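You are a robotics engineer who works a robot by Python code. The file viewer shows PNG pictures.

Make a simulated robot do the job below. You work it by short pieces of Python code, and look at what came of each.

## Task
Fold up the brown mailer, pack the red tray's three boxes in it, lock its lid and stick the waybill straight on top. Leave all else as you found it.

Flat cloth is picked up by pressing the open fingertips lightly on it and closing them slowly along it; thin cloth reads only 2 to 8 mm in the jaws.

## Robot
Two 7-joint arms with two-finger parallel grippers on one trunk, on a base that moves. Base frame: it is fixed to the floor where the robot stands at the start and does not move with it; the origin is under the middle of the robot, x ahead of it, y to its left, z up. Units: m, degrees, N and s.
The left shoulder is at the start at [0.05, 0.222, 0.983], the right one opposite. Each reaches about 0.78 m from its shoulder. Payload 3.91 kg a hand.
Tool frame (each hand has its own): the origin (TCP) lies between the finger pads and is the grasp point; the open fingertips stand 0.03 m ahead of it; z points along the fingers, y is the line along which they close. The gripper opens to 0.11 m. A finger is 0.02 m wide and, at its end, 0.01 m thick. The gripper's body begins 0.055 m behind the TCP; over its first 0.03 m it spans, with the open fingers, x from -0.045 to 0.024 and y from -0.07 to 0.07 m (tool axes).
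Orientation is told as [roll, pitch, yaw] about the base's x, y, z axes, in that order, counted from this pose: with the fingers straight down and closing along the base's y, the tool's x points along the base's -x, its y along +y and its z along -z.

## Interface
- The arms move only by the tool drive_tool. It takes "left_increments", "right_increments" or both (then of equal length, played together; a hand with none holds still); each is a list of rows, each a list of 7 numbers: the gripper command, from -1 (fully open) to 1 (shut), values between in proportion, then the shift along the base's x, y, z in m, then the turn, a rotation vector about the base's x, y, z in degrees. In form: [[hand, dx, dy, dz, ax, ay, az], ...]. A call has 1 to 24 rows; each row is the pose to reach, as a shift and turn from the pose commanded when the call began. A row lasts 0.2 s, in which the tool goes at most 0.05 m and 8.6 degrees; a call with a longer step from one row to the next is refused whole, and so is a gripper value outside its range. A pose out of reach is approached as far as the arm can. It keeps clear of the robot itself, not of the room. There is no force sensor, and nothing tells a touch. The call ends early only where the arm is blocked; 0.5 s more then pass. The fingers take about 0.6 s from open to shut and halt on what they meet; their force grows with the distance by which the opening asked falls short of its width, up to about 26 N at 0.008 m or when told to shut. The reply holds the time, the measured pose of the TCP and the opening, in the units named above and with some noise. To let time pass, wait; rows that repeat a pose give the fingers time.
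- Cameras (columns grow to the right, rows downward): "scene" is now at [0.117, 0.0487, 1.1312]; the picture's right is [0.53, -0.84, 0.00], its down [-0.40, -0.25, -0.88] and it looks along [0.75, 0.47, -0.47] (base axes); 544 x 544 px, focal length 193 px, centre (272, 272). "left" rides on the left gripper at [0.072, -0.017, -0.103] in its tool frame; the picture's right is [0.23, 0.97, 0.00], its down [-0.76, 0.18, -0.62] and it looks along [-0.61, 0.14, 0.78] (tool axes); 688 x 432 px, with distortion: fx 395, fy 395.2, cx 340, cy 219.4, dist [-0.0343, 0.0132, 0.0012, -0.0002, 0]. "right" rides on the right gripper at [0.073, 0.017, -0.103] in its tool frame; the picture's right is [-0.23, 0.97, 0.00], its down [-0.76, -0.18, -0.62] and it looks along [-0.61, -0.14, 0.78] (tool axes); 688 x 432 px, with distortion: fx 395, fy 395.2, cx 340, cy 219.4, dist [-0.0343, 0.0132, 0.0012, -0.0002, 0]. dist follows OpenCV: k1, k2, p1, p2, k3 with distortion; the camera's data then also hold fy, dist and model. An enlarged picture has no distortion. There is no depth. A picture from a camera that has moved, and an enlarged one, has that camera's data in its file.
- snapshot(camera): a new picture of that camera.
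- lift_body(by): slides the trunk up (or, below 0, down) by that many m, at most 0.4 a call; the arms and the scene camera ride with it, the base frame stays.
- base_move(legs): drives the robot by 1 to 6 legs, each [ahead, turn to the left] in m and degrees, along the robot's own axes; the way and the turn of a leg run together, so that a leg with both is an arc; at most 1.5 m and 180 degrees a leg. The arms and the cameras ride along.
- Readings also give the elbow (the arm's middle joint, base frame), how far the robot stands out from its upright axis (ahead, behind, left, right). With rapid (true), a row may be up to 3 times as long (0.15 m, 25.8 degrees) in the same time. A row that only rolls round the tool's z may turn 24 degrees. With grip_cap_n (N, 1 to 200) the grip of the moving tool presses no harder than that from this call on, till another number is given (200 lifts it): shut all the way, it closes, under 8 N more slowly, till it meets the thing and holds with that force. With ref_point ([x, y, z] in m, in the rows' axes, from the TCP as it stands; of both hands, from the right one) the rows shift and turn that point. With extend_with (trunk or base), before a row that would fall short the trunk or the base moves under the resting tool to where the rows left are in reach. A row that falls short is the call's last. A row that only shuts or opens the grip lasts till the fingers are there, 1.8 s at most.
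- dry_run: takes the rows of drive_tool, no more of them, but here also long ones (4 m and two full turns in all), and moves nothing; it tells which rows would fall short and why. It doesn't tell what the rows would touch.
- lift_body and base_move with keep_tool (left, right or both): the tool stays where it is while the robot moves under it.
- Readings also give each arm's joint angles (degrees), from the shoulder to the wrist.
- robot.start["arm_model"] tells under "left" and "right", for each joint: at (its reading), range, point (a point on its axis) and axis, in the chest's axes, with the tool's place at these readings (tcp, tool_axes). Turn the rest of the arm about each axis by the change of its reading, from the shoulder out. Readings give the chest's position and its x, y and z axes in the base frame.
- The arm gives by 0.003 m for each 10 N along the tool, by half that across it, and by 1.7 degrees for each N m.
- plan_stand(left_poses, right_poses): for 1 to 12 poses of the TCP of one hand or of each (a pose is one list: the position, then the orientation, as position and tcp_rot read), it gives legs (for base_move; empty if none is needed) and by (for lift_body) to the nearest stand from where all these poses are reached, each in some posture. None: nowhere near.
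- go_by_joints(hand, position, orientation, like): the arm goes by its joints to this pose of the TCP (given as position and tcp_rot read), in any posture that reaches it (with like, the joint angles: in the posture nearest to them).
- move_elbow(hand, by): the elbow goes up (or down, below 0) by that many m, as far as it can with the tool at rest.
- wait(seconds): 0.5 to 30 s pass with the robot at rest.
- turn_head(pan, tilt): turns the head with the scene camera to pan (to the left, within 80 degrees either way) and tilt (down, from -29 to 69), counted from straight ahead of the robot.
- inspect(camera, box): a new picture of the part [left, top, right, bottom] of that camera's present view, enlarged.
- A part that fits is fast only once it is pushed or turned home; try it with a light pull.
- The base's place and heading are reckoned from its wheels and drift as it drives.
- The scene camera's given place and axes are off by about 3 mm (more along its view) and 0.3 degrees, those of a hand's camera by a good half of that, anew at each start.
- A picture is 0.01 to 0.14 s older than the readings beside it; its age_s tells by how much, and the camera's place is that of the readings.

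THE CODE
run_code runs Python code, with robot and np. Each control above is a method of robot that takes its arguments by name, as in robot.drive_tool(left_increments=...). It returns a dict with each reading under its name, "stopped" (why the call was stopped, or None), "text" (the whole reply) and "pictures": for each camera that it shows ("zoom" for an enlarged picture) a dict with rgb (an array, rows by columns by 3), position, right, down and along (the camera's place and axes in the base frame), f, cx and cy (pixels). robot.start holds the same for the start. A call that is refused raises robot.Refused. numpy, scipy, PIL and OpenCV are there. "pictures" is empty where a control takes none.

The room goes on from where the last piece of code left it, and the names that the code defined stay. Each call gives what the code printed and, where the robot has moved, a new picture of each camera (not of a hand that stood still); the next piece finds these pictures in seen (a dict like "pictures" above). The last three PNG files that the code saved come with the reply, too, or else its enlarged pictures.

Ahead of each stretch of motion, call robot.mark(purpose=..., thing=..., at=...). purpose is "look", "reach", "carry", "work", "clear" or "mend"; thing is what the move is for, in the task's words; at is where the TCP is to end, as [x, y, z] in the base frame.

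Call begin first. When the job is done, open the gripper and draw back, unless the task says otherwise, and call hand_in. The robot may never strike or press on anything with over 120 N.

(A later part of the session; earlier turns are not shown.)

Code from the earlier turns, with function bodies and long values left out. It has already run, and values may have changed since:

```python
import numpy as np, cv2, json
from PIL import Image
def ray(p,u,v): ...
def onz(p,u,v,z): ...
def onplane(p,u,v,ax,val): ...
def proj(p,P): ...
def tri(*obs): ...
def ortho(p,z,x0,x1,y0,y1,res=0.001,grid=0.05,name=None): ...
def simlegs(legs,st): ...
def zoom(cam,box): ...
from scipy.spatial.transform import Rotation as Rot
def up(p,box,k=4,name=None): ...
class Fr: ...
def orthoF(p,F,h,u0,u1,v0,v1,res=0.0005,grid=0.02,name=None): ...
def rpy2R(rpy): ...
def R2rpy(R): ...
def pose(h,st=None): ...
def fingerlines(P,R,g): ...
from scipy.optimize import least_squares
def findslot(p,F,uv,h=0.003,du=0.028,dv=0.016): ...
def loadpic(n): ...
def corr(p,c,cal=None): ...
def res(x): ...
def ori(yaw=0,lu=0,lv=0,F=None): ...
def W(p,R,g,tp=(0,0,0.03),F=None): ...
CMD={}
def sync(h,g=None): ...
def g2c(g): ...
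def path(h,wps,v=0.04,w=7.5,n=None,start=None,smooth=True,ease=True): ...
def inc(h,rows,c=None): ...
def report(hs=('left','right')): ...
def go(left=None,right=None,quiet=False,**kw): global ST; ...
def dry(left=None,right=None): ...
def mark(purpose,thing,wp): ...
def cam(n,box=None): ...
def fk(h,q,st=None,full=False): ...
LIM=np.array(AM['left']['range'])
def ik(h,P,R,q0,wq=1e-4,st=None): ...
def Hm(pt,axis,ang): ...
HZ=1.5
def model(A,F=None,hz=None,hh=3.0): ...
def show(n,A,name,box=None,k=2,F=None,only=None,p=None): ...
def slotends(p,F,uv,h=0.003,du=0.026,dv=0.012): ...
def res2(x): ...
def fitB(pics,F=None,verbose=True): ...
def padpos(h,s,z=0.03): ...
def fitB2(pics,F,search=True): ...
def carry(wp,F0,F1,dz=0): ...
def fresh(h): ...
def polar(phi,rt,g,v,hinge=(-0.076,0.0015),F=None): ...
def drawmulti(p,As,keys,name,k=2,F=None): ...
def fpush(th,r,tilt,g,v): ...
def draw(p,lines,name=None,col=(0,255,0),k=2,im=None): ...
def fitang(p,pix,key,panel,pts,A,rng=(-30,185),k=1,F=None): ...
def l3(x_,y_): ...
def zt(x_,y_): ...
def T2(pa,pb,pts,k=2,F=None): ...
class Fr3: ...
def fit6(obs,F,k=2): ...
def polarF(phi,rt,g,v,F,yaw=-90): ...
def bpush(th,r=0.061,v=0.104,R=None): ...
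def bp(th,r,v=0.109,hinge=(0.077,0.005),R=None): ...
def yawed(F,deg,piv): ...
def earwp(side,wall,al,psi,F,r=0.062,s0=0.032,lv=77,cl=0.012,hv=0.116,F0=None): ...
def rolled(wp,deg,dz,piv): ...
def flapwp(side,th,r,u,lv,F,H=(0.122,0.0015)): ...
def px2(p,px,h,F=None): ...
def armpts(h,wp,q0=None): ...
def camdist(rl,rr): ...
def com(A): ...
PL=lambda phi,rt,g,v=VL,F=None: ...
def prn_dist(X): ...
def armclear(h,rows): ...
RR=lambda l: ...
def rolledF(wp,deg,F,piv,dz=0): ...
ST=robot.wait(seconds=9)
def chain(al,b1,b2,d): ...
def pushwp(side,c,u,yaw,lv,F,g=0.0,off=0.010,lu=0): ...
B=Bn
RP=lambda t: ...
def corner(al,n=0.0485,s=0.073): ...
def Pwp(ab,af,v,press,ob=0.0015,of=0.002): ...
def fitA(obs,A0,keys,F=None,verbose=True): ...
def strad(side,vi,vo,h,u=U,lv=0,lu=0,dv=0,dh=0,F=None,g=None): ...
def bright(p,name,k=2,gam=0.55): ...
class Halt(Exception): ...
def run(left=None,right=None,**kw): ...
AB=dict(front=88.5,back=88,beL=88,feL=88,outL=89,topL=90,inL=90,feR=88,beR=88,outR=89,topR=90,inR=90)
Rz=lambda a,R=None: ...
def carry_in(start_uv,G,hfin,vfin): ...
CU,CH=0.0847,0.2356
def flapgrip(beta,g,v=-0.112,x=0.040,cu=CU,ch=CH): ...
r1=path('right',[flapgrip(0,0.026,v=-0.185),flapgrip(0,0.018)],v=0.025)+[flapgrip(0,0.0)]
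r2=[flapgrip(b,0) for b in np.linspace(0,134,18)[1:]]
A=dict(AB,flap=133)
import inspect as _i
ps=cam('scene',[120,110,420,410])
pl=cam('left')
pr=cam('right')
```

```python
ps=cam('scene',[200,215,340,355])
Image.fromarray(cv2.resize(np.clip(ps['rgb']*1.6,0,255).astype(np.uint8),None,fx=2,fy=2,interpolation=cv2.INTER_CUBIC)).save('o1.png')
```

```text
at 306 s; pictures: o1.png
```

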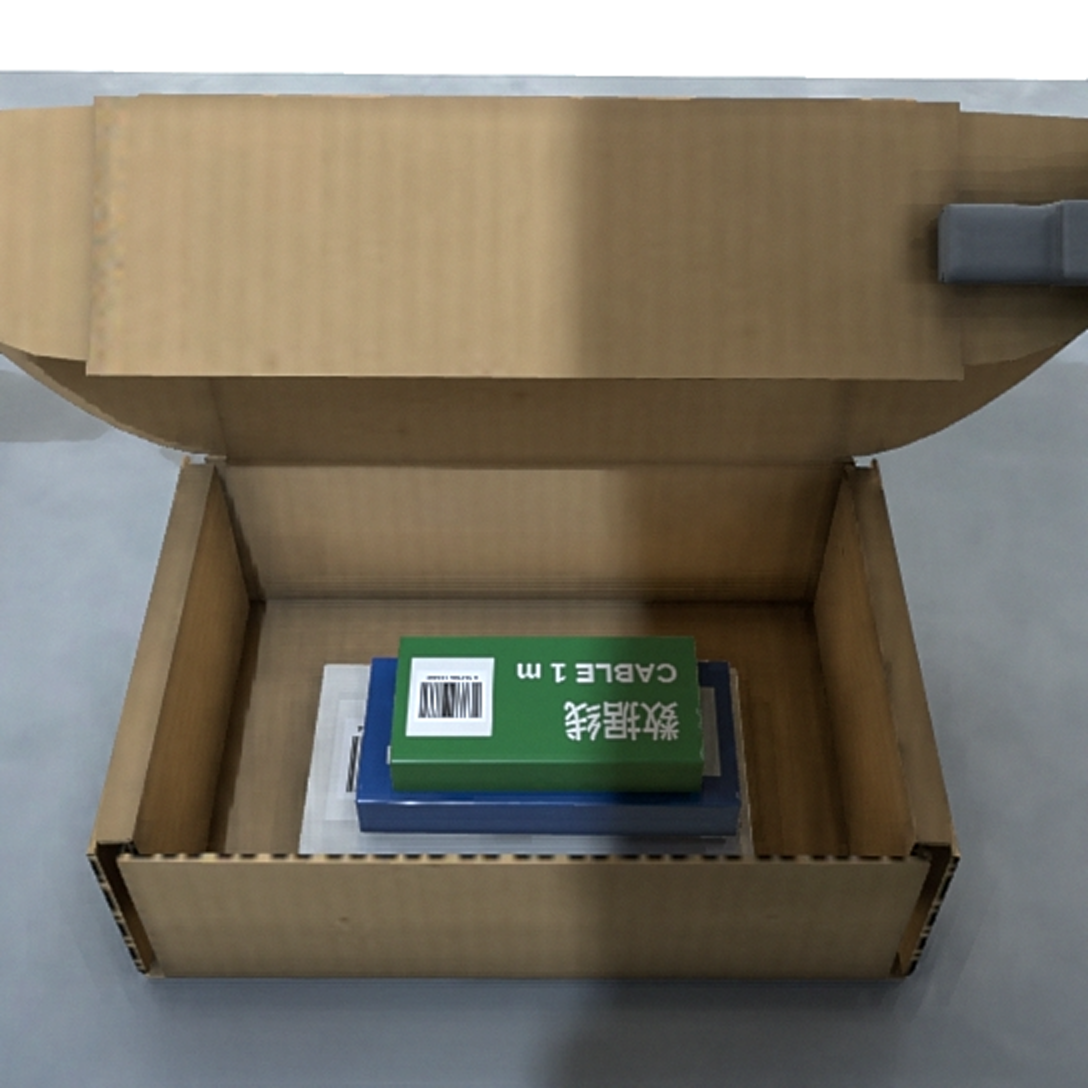

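```python
def fit3(obs,F,k=2):
    def mk(y): return Fr3(F.o+F.R@np.array([y[0],y[1],0]),F.R@Rot.from_euler('z',y[2]).as_matrix())
    def f(y):
        G=mk(y);out=[]
        for p,Q,px in obs:
            X=G.w(np.array(Q)/1000);d=np.linalg.norm(X-p['position'])
            out+=list((proj(p,X)[0]-((np.array(px)+.5)/k-.5))/p['f']*d*1000)
        return np.array(out)
    s=least_squares(f,np.zeros(3));print(s.fun.round(1));G=mk(s.x);print('origin',(F.l(G.o)*1000).round(1),'yaw',np.degrees(s.x[2]).round(2));return G
obs=[(ps,(-77.5,124,78.5),(87,853)),(ps,(-77.5,-124,78.5),(960,857)),(ps,(77.5,124,78.5),(184,458)),(ps,(77.5,-124,78.5),(877,459)),(ps,(-77.5,123.5,1.5),(143,973)),(ps,(-77.5,-123.5,1.5),(914,974))]
Bold=B
G=fit3(obs,B); G6=fit6(obs,B)
A=dict(AB,lid=8,flap=125)
A=fitA([(ps,'flap',(387,117,0),(86,375)),(ps,'flap',(387,-117,0),(962,379)),(ps,'flap',(310,117,0),(95,97)),(ps,'flap',(310,-117,0),(959,102))],A,['lid','flap'],F=G)
show('scene',A,'o1.png',F=G,p=ps)
show('left',A,'o2.png',F=G,p=pl)
show('right',A,'o3.png',F=G,p=pr)
print(HZ)
```

```text
[-0.3 -0.8  1.  -1.6 -0.6 -0.1  1.   0.5 -1.1  0.6  0.   0.5]
origin [21.5 -0.6  0. ] yaw 0.69
[ 0.1  0.2 -0.1 -0.6 -0.3  0.1  0.9  0.1  0.   0.1 -0.7  0.1]
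origin [23.3 -0.8 -1.6] ypr [ 0.5 -0.9 -0.4]
{'lid': 8.1, 'flap': 121.1} [ 0.2  0.2  0.4  0.   1.3  0.3 -1.4  0.2]
1.5
at 306 s; pictures: o1.png, o2.png, o3.png
```

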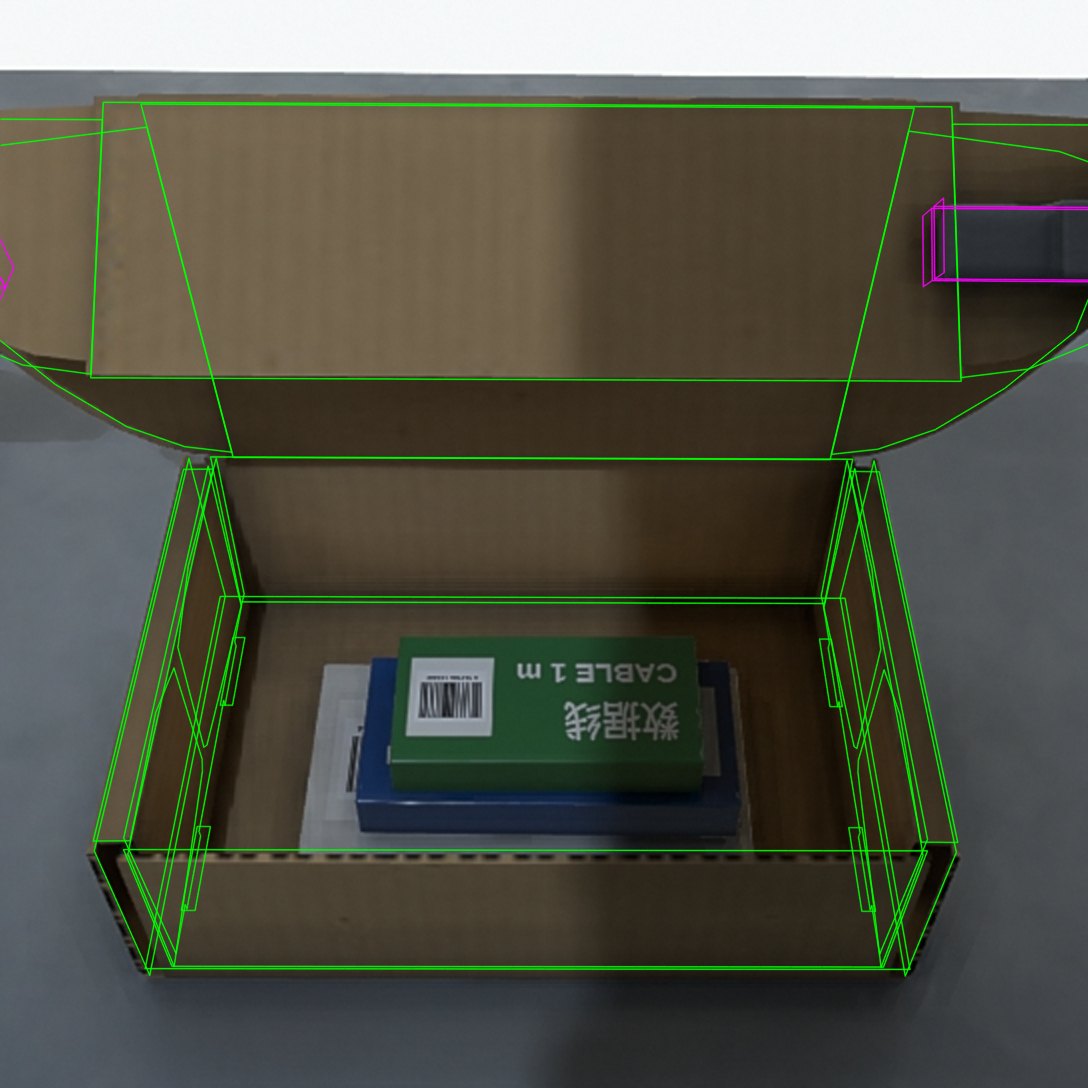

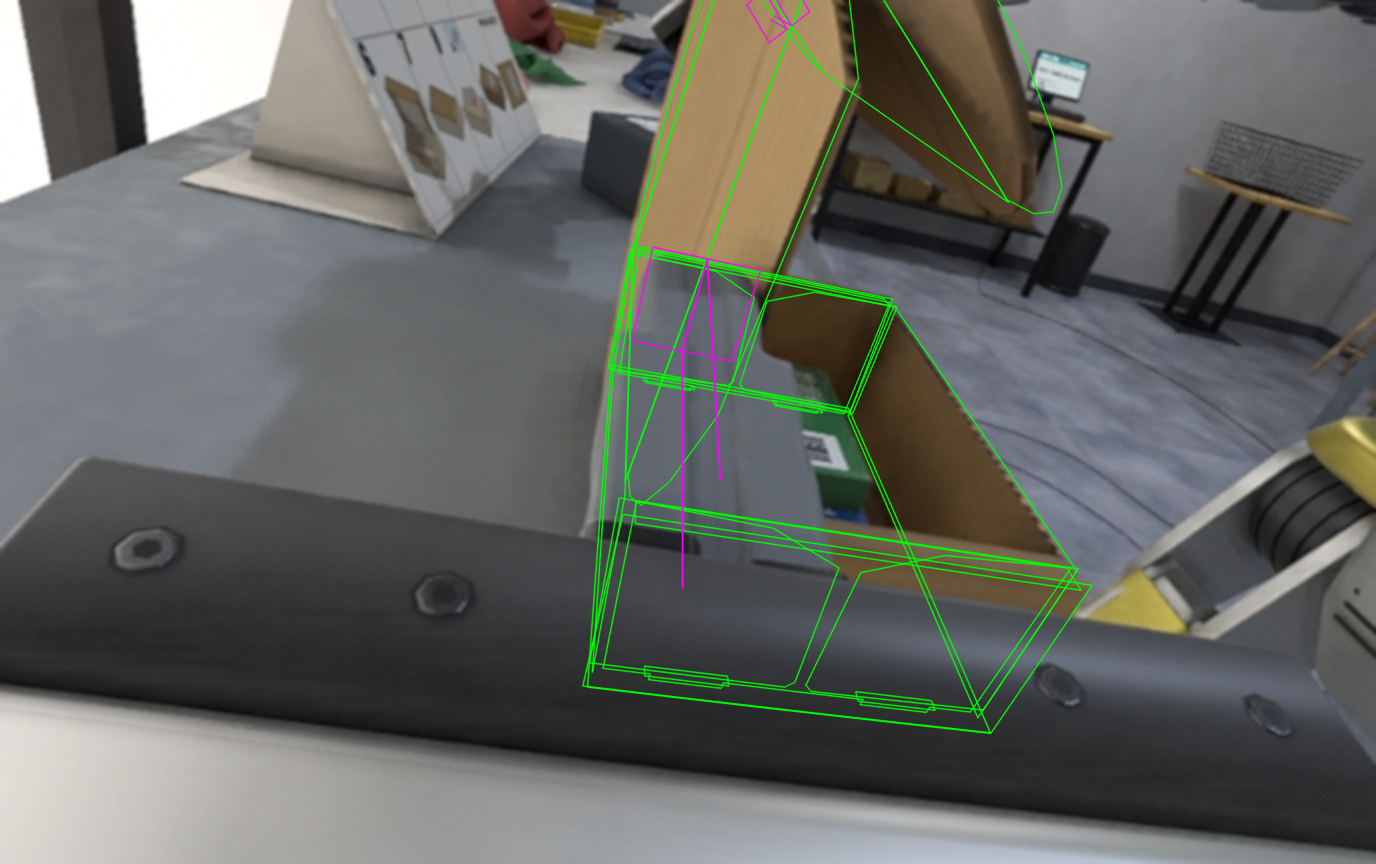

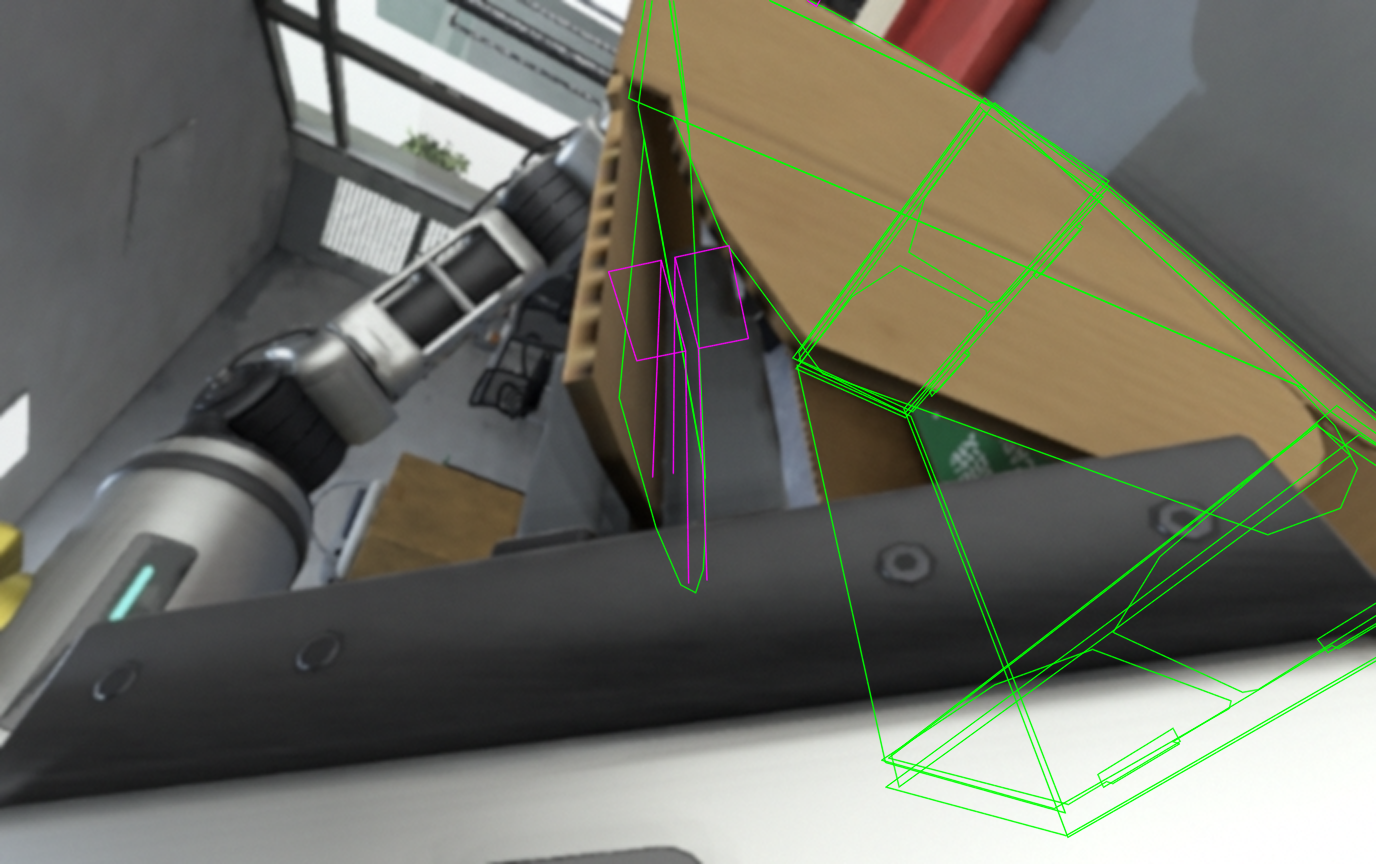

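```python
Bold=B; B=G
def fg_old(beta,g,v=-0.112,x=0.040,cu=CU,ch=CH-0.001):
    t=np.radians(beta-2)
    return W([cu-x*np.sin(t)-0.001,v-0.001,ch+x*np.cos(t)-0.0003],ori(-270+beta-2,0,-90,Bold),g,F=Bold)
HL=np.array([0.0787,0,0.0795]);V=np.array([0,1.,0])
ERR={'left':np.array([-0.0013,-0.0006,0]),'right':np.array([0.0013,0.0016,0.0009])}
HN={1:'left',-1:'right'}
def lidax(phi):
    t=np.radians(phi);return np.array([-np.cos(t),0,np.sin(t)]),np.array([-np.sin(t),0,-np.cos(t)])
def dustwp(sg,phi,psi,de,g,r=0.050,s0=0.090,tilt=0,off=None,F=None):
    """rear pad's tip edge on the dust flap at angle psi; hand swung by de; tilt>0 raises the hand's body"""
    F=F or B;s,n=lidax(phi)
    e=lambda a:sg*V*np.cos(np.radians(a))+n*np.sin(np.radians(a));m=lambda a:sg*V*np.sin(np.radians(a))-n*np.cos(np.radians(a))
    t=np.radians(tilt);z=-e(de)*np.cos(t)-s*np.sin(t);x=s*np.cos(t)-e(de)*np.sin(t)
    R=F.R@np.stack([x,np.cross(z,x),z],1)
    c=HL+s*s0+sg*0.106*V+r*e(psi)
    if off is None: c=c+0.0015*m(psi)-max(g,0.003)/2*m(de)
    return W(c-ERR[HN[sg]],R,g,F=F)
print(LIM)
for tilt in(-7,0,10):
  for sg in(1,-1):
    h=HN[sg];q=np.array(ST[h+'_joint angles'])
    if sg<0: q[6]=-106
    print(h,tilt)
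    for psi,de in((0,0),(20,20),(45,45),(90,45),(135,45)):
        wp=dustwp(sg,84,psi,de,0.03,tilt=tilt);q_,e_,pp=armpts(h,wp,q);q=q_;print('  ',psi,de,q_,e_,pp)
```

```text
[[ -66.  170.]
 [ -23.  147.]
 [-147.  147.]
 [   2.  144.]
 [-164.  164.]
 [-115.  115.]
 [-172.  172.]]
left -7
   0 0 [  45.   49.  -55.   71.  -16.   77. -109.] 0.0 [[-216.0, 434.0, 203.0], [60.0, 375.0, 141.0]]
   20 20 [  26.   60.  -46.   96.   -5.   48. -121.] 0.0 [[-286.0, 469.0, 201.0], [-30.0, 354.0, 131.0]]
   45 45 [  -6.   48.  -20.  118.   -6.   16. -136.] 0.0 [[-372.0, 435.0, 135.0], [-125.0, 287.0, 121.0]]
   90 45 [  -6.   44.  -24.  122.   -9.   11. -139.] 0.0 [[-376.0, 419.0, 120.0], [-140.0, 252.0, 120.0]]
   135 45 [   0.   39.  -30.  120.  -10.    6. -140.] 0.0 [[-350.0, 398.0, 103.0], [-127.0, 216.0, 121.0]]
right -7
   0 0 [  64.   53.  -89.   72.    6.   75. -123.] 0.0 [[-195.0, -452.0, 257.0], [57.0, -376.0, 140.0]]
   20 20 [  54.   65.  -84.   97.   20.   49. -141.] 0.0 [[-256.0, -488.0, 258.0], [-33.0, -355.0, 131.0]]
   45 45 [   2.   56.  -33.  118.   33.   18. -171.] 0.0 [[-350.0, -466.0, 166.0], [-127.0, -288.0, 121.0]]
   90 45 [  -2.   48.  -31.  122.   25.   11. -171.] 0.0 [[-362.0, -440.0, 135.0], [-143.0, -253.0, 119.0]]
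   135 45 [   3.   41.  -34.  120.   21.    6. -171.] 0.0 [[-344.0, -410.0, 109.0], [-130.0, -217.0, 120.0]]
left 0
   0 0 [  48.   53.  -57.   76.  -20.   73. -105.] 0.0 [[-219.0, 445.0, 218.0], [57.0, 377.0, 167.0]]
   20 20 [  30.   64.  -50.  100.   -9.   42. -115.] 0.0 [[-286.0, 480.0, 223.0], [-34.0, 356.0, 158.0]]
   45 45 [  -4.   54.  -22.  123.  -12.    8. -125.] 0.0 [[-363.0, 456.0, 160.0], [-129.0, 288.0, 148.0]]
   90 45 [  -3.   51.  -27.  126.  -15.    2. -128.] 0.0 [[-362.0, 443.0, 144.0], [-144.0, 253.0, 146.0]]
   135 45 [   6.   46.  -36.  125.  -15.   -4. -129.] 0.0 [[-330.0, 425.0, 129.0], [-131.0, 217.0, 148.0]]
right 0
   0 0 [  69.   56.  -92.   77.    1.   69. -119.] 0.0 [[-200.0, -461.0, 274.0], [55.0, -378.0, 167.0]]
   20 20 [  59.   68.  -87.  101.   15.   42. -135.] 0.0 [[-261.0, -495.0, 275.0], [-36.0, -357.0, 157.0]]
   45 45 [  -1.   56.  -27.  123.   15.    7. -152.] 0.0 [[-356.0, -468.0, 169.0], [-131.0, -289.0, 147.0]]
   90 45 [  -2.   50.  -29.  127.   12.    1. -155.] 0.0 [[-361.0, -448.0, 143.0], [-147.0, -254.0, 146.0]]
   135 45 [   5.   43.  -34.  125.   10.   -5. -157.] 0.0 [[-337.0, -422.0, 119.0], [-133.0, -218.0, 147.0]]
left 10
   0 0 [ 52.  56. -60.  81. -28.  68. -98.] 0.0 [[-221.0, 457.0, 239.0], [53.0, 373.0, 205.0]]
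   20 20 [  39.   69.  -56.  105.  -20.   36. -102.] 0.0 [[-284.0, 491.0, 253.0], [-37.0, 353.0, 196.0]]
   45 45 [  11.   68.  -37.  128.  -25.   -5. -101.] 0.0 [[-331.0, 490.0, 223.0], [-130.0, 286.0, 186.0]]
   90 45 [  16.   65.  -47.  132.  -23.  -13. -106.] 0.0 [[-316.0, 482.0, 211.0], [-146.0, 251.0, 185.0]]
   135 45 [  28.   58.  -57.  130.  -17.  -19. -113.] 0.0 [[-280.0, 463.0, 195.0], [-133.0, 215.0, 186.0]]
right 10
   0 0 [  76.   59.  -95.   82.   -7.   63. -112.] 0.0 [[-206.0, -470.0, 297.0], [51.0, -374.0, 205.0]]
   20 20 [  68.   71.  -92.  106.    3.   33. -120.] 0.0 [[-266.0, -501.0, 297.0], [-39.0, -354.0, 195.0]]
   45 45 [  10.   66.  -37.  128.  -11.   -5. -117.] 0.0 [[-333.0, -493.0, 215.0], [-133.0, -287.0, 185.0]]
   90 45 [  13.   62.  -43.  132.  -12.  -13. -120.] 0.0 [[-323.0, -482.0, 196.0], [-149.0, -252.0, 184.0]]
   135 45 [  23.   55.  -52.  130.   -8.  -19. -125.] 0.0 [[-289.0, -460.0, 177.0], [-135.0, -216.0, 185.0]]
at 306 s; pictures: none, as the robot has not moved
```

```python
P0,R0_,g0=CMD['left']
wl1=(P0+B.R@np.array([0.001,0.016,0.0]),R0_,0.0)
wl2=dustwp(1,84,0,0,0.026,r=0.080,off=0)
rl=path('left',[wl1,wl2],v=0.012)
rr=path('right',[fg_old(138.5,0),fg_old(143,0)],w=3)
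print(len(rl),len(rr))
mark('work','front flap of the mailer',rr[-1])
run(left=rl,right=rr)
ST=robot.wait(seconds=7)
ps=cam('scene',[200,215,340,355]);pl=cam('left');pr=cam('right')
A=dict(AB,lid=8,flap=133)
show('scene',A,'o1.png',p=ps);show('left',A,'o2.png',p=pl);show('right',A,'o3.png',p=pr)
```

```text
3 3
left tip(box mm) [ 69.  187.7 169.4] err(box mm) [-1.6  1.1  0.4] rot err [ 0.1  0.2 -0.1] gap 0.0257 q [49.6, 51.9, -56.8, 68.2, -20.2, 79.3, -105.0]
right tip(box mm) [  36.9 -111.6  203.4] err(box mm) [1.5 1.3 0.1] rot err [0.1 0.4 0.6] gap 0.0026 q [71.7, 57.9, -90.4, 90.1, 0.4, 57.8, -69.5]
at 314 s; pictures: scene, right, left, o1.png, o2.png, o3.png
```

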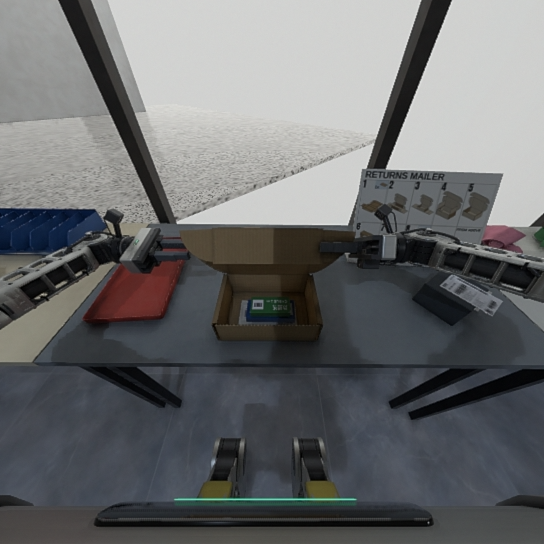

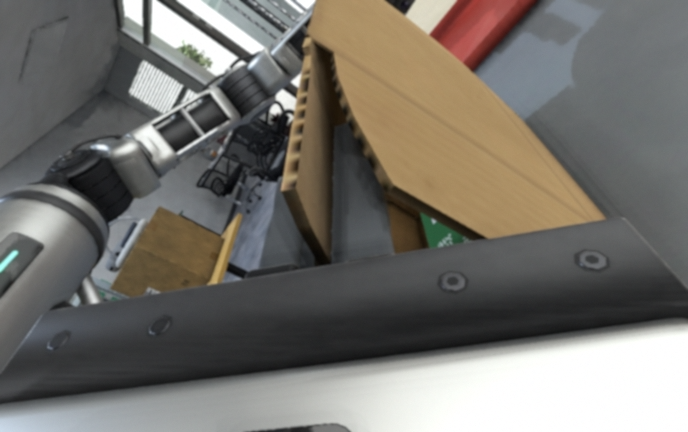

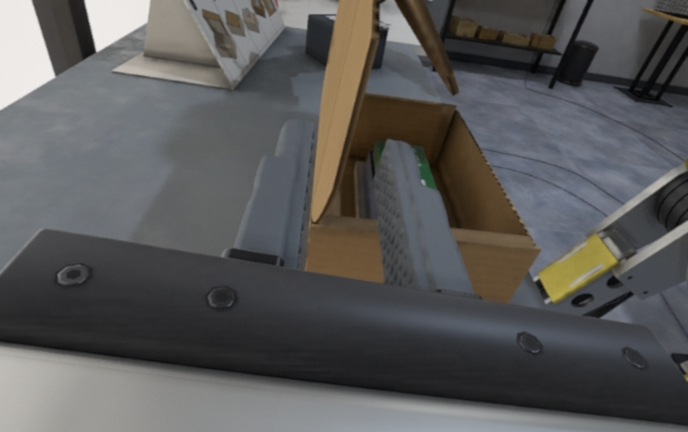

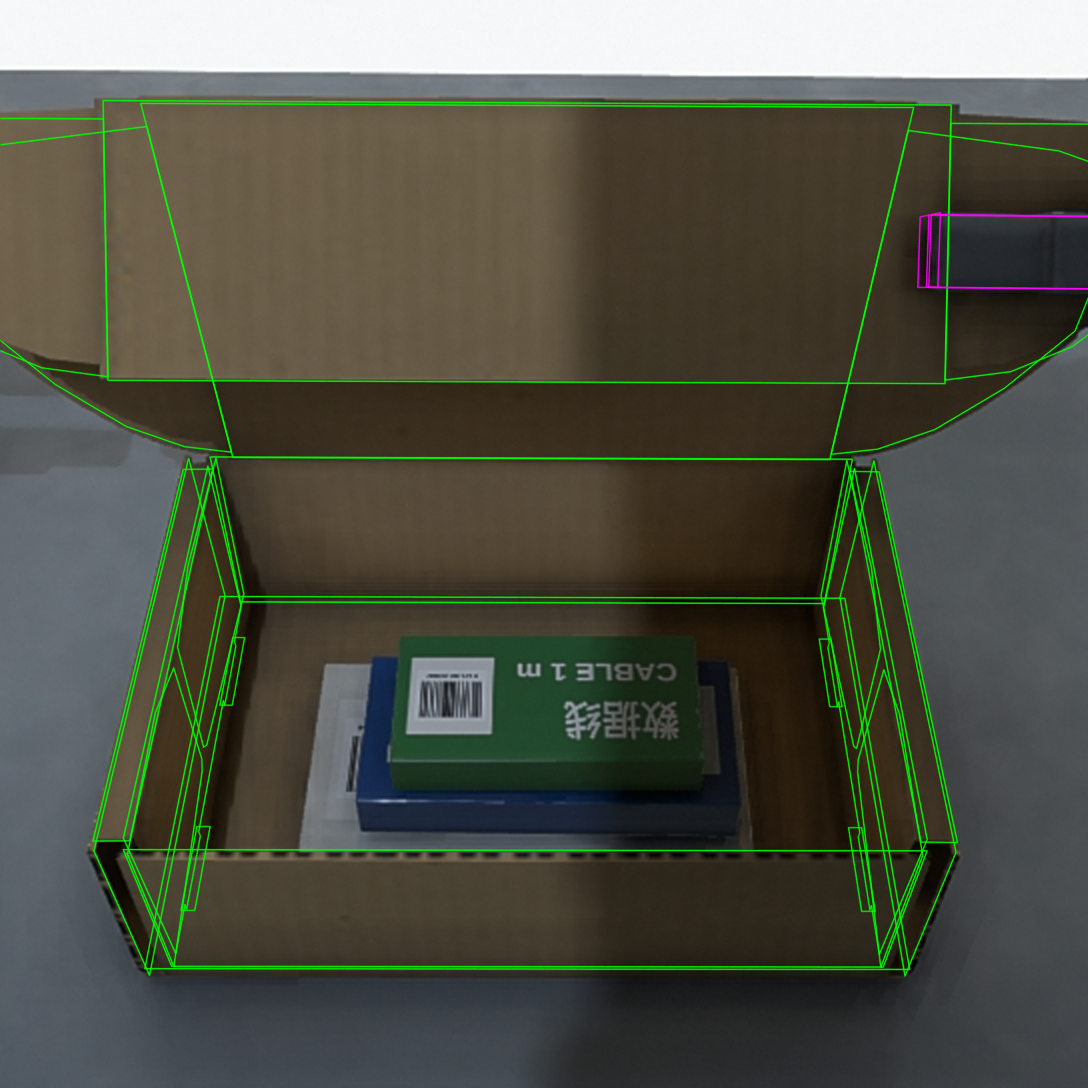

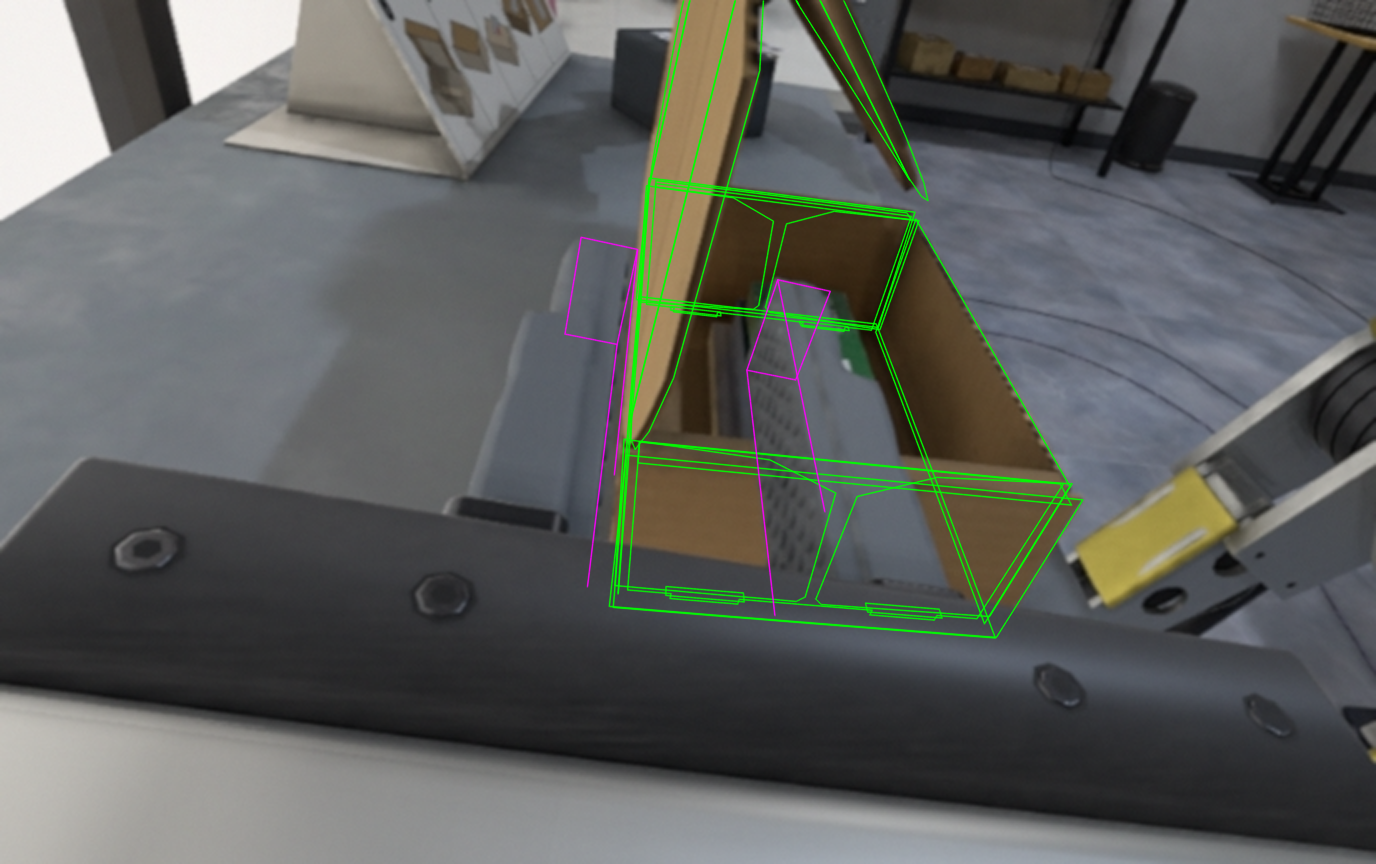

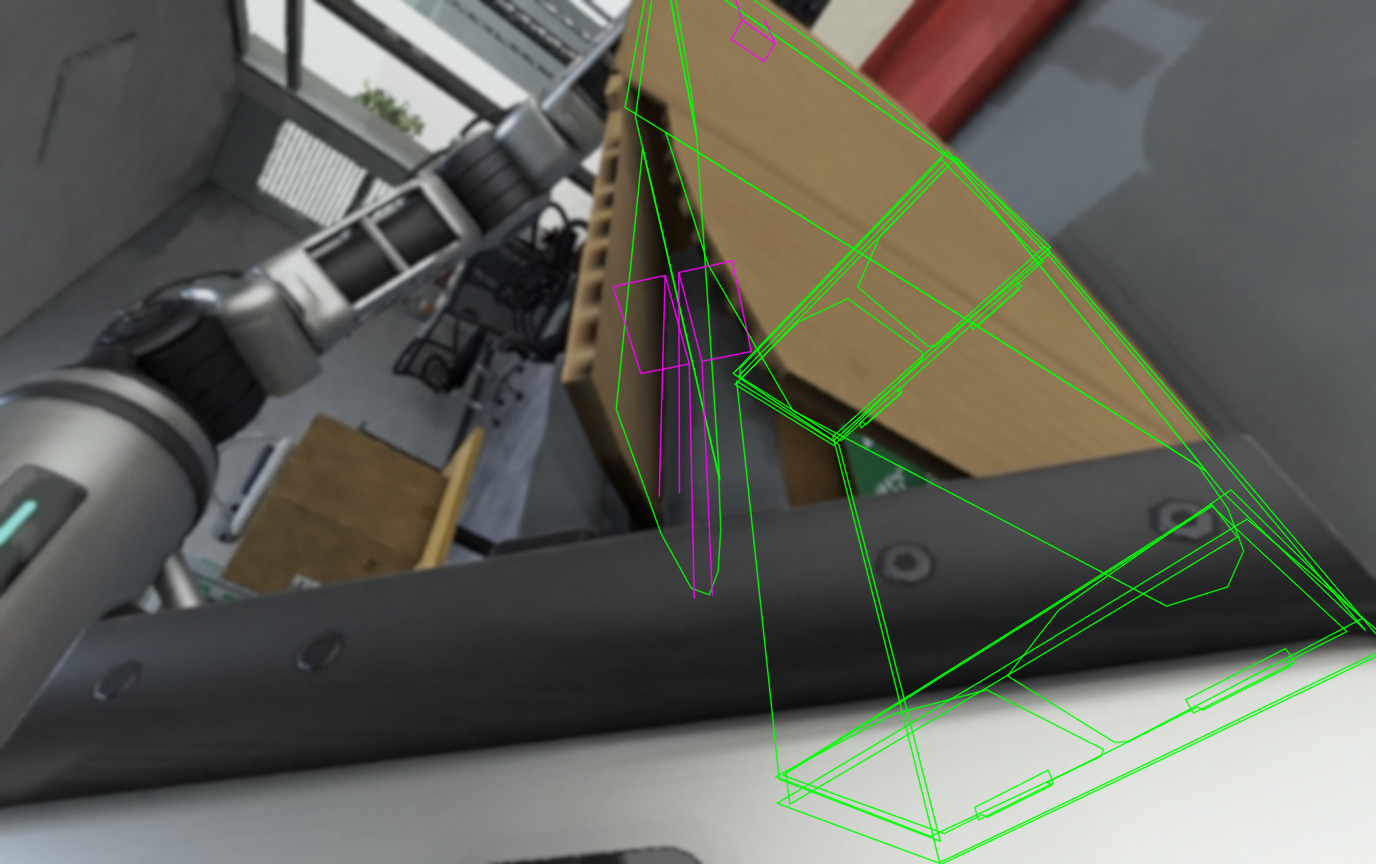

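```python
wl3=dustwp(1,84,0,0,0.026,off=0);wl4=dustwp(1,84,0,0,0.0,off=0)
rl=path('left',[wl3],v=0.016)+[wl4]*3
mark('reach','left dust flap of the mailer',wl4)
run(left=rl)
P0,R0_,_=CMD['right'];no=B.R@np.array([-0.777,0,0.629]);vv=B.R@V
w1=(P0+no*0.012,R0_,0.030);w2=(P0+no*0.032-vv*0.004,R0_,0.062);w3=(P0+no*0.033-vv*0.030,R0_,0.062);w4=(P0+no*0.030-vv*0.086,R0_,0.055)
w5=dustwp(-1,84,0,0,0.028,r=0.088,off=0)
rr=[w1,w2,w2]+path('right',[w3,w4,w5],v=0.035,start=w2)
print(len(rr));dry(right=rr)
mark('reach','right dust flap of the mailer',w5)
run(right=rr)
ps=cam('scene',[170,185,370,385]);pl=cam('left');pr=cam('right')
A=dict(AB,lid=8,flap=83)
show('scene',A,'o1.png',p=ps);show('left',A,'o2.png',p=pl);show('right',A,'o3.png',p=pr)
```

```text
left tip(box mm) [ 70.7 155.5 169. ] err(box mm) [ 0.3 -1.1 -0. ] rot err [ 0.1  0.  -0.4] gap 0.0018 q [49.4, 50.0, -57.0, 71.5, -21.5, 74.6, -104.1]
right tip(box mm) [  36.9 -111.7  203.5] err(box mm) [1.5 1.2 0.2] rot err [0.2 0.3 0.5] gap 0.0026 q [71.6, 57.9, -90.4, 90.1, 0.5, 57.8, -69.6]
12
every row is in reach
left tip(box mm) [ 71.1 155.5 169.3] err(box mm) [ 0.7 -1.1  0.3] rot err [ 0.1  0.  -0.3] gap 0.0018 q [49.3, 49.8, -57.0, 71.2, -21.5, 74.7, -104.4]
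right tip(box mm) [  67.6 -192.8  169.9] err(box mm) [-0.4  2.8  1.6] rot err [0.3 0.1 0.1] gap 0.028 q [64.2, 54.5, -83.0, 67.6, -4.0, 77.7, -115.0]
at 319 s; pictures: scene, right, left, o1.png, o2.png, o3.png
```

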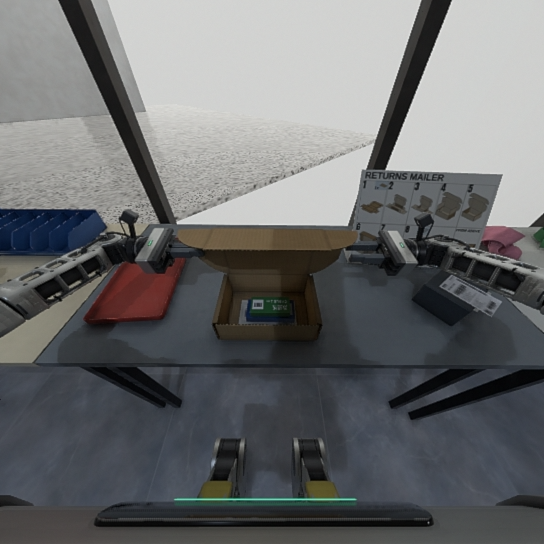

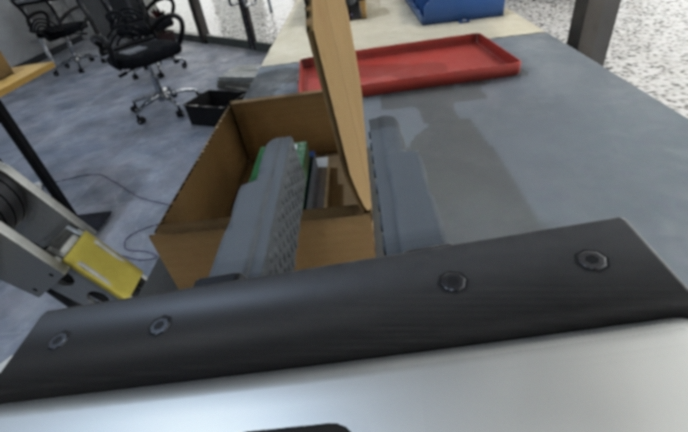

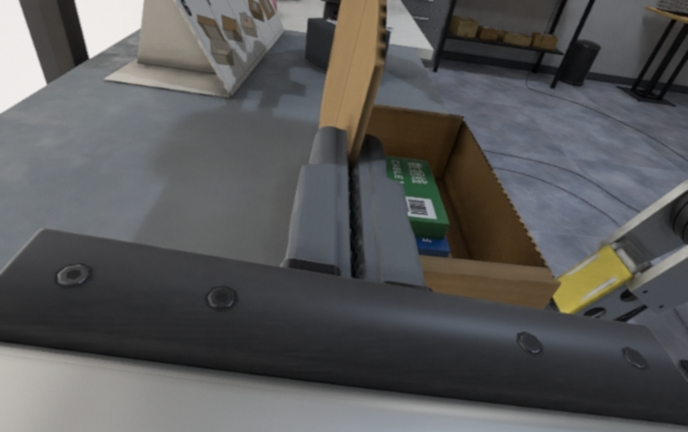

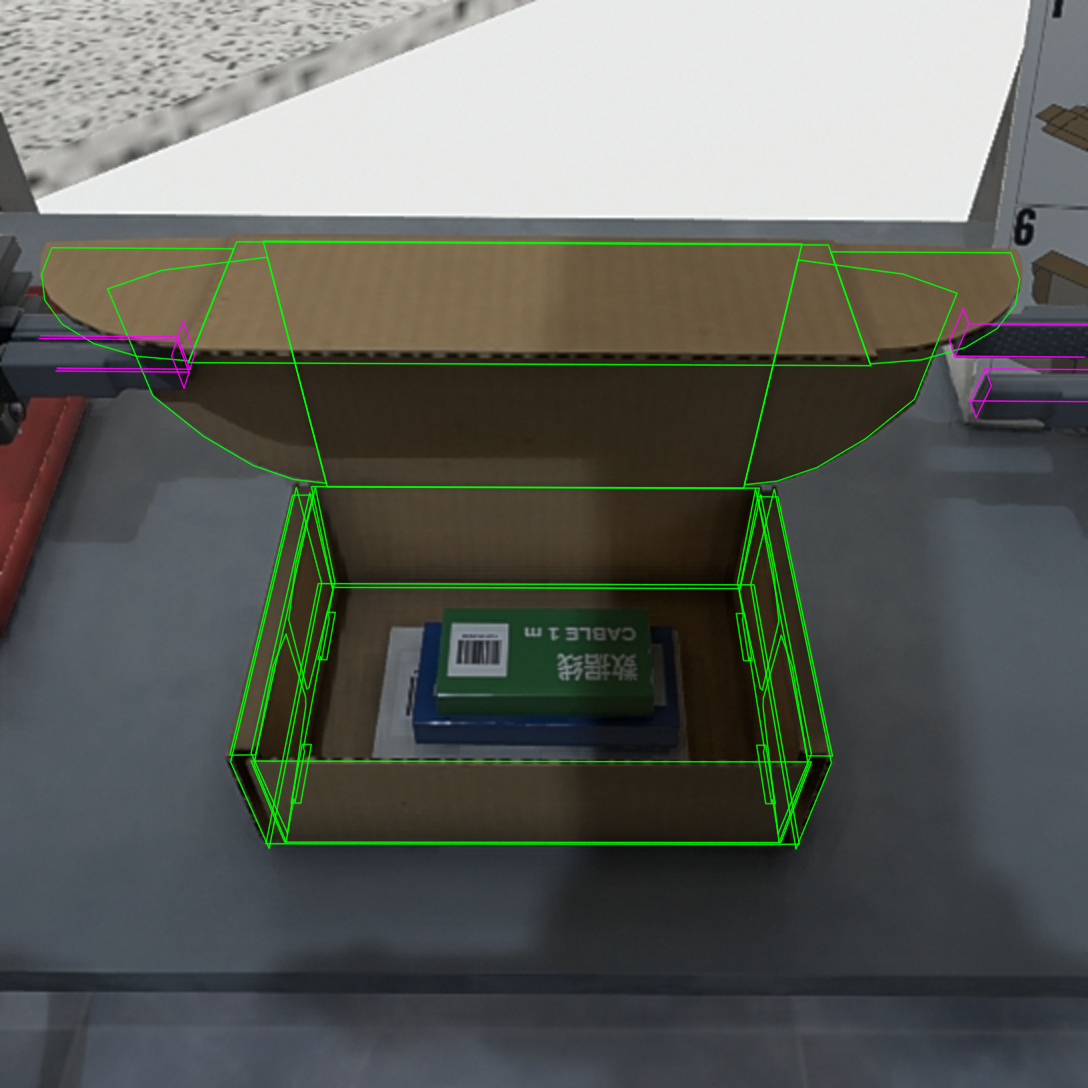

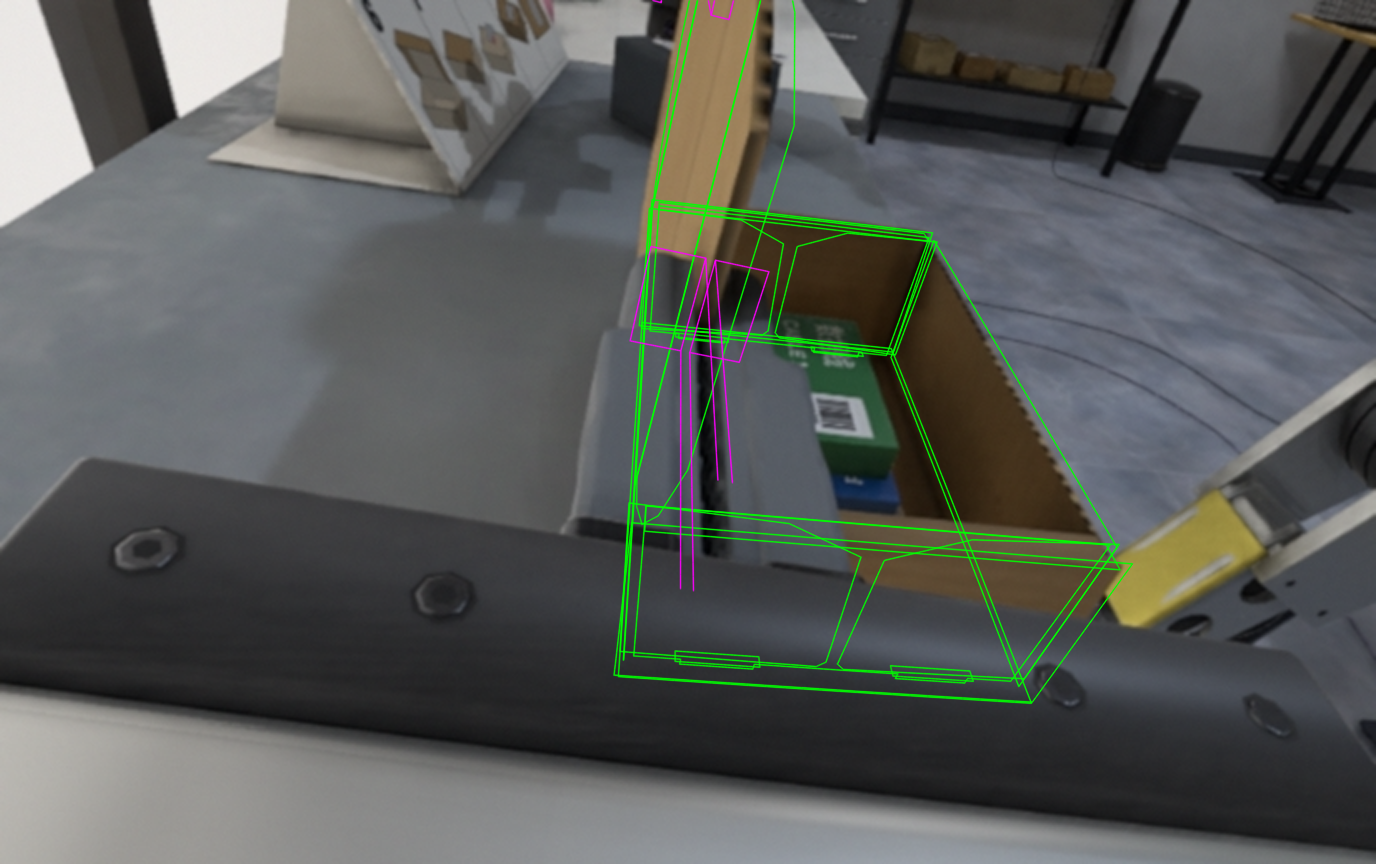

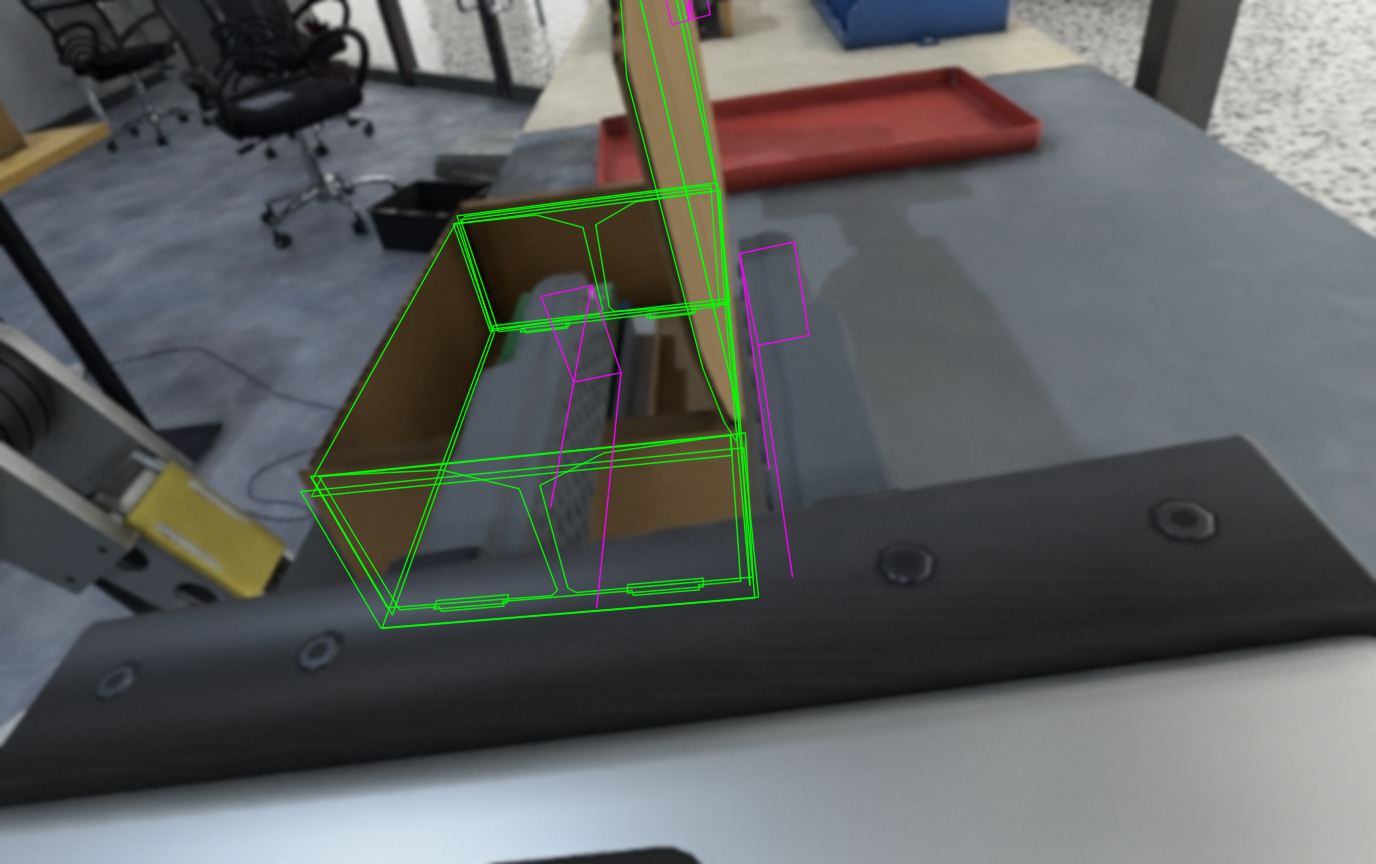

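```python
B=Fr3(B.w([0.001,0,0]),B.R)
wr3=dustwp(-1,84,0,0,0.028,off=0);wr4=dustwp(-1,84,0,0,0.0,off=0)
rr=path('right',[wr3],v=0.016)+[wr4]*3
mark('reach','right dust flap of the mailer',wr4)
run(right=rr)
assert 0.0005<ST['right_finger_gap']<0.005
def dseq(sg):
    rows=[dustwp(sg,84,a,a,0.0,off=0) for a in(5,11,18,25,32,39,45)]
    rows+=[dustwp(sg,84,a,45,g) for a,g in((46,0.012),(50,0.024),(58,0.030),(70,0.030),(83,0.030),(96,0.030),(109,0.030),(120,0.030),(128,0.030))]
    return rows
rl,rr=dseq(1),dseq(-1)
print(camdist(rl,rr));r_=dry(left=rl,right=rr)
assert 'every row is in reach' in r_['text']
mark('work','dust flaps of the mailer',rr[-1])
run(left=rl,right=rr)
ps=cam('scene',[170,185,370,385]);pl=cam('left');pr=cam('right')
A=dict(AB,lid=8,flap=83,dustL=128,dustR=128)
show('scene',A,'o1.png',p=ps);show('left',A,'o2.png',p=pl,only=['lid','dustL','dustR','flap','back']);show('right',A,'o3.png',p=pr,only=['lid','dustL','dustR','flap','back'])
```

```text
left tip(box mm) [ 70.3 155.6 169.2] err(box mm) [ 0.8 -1.   0.2] rot err [ 0.1 -0.1 -0.2] gap 0.0018 q [49.3, 49.8, -57.0, 71.2, -21.5, 74.7, -104.4]
right tip(box mm) [  69.9 -155.2  168.5] err(box mm) [2.  2.4 0.3] rot err [0.2 0.4 0.2] gap 0.0016 q [63.8, 52.4, -82.4, 71.8, -4.8, 71.4, -114.2]
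[582, 580, 573, 560, 543, 520, 497, 489, 476, 461, 442, 420, 398, 375, 358, 346]
every row is in reach
left tip(box mm) [ 20.   84.9 162.5] err(box mm) [-0.9 17.5 -0.7] rot err [1.  0.4 2.7] gap 0.0362 q [0.1, 46.8, -29.9, 126.3, -3.4, -4.4, -142.0]
right tip(box mm) [ 25.9 -89.6 162.9] err(box mm) [  7.  -20.5   0. ] rot err [ 0.  -0.2 -4.6] gap 0.0398 q [-1.6, 41.4, -27.4, 125.6, 17.1, -5.7, -165.9]
at 325 s; pictures: scene, right, left, o1.png, o2.png, o3.png
```

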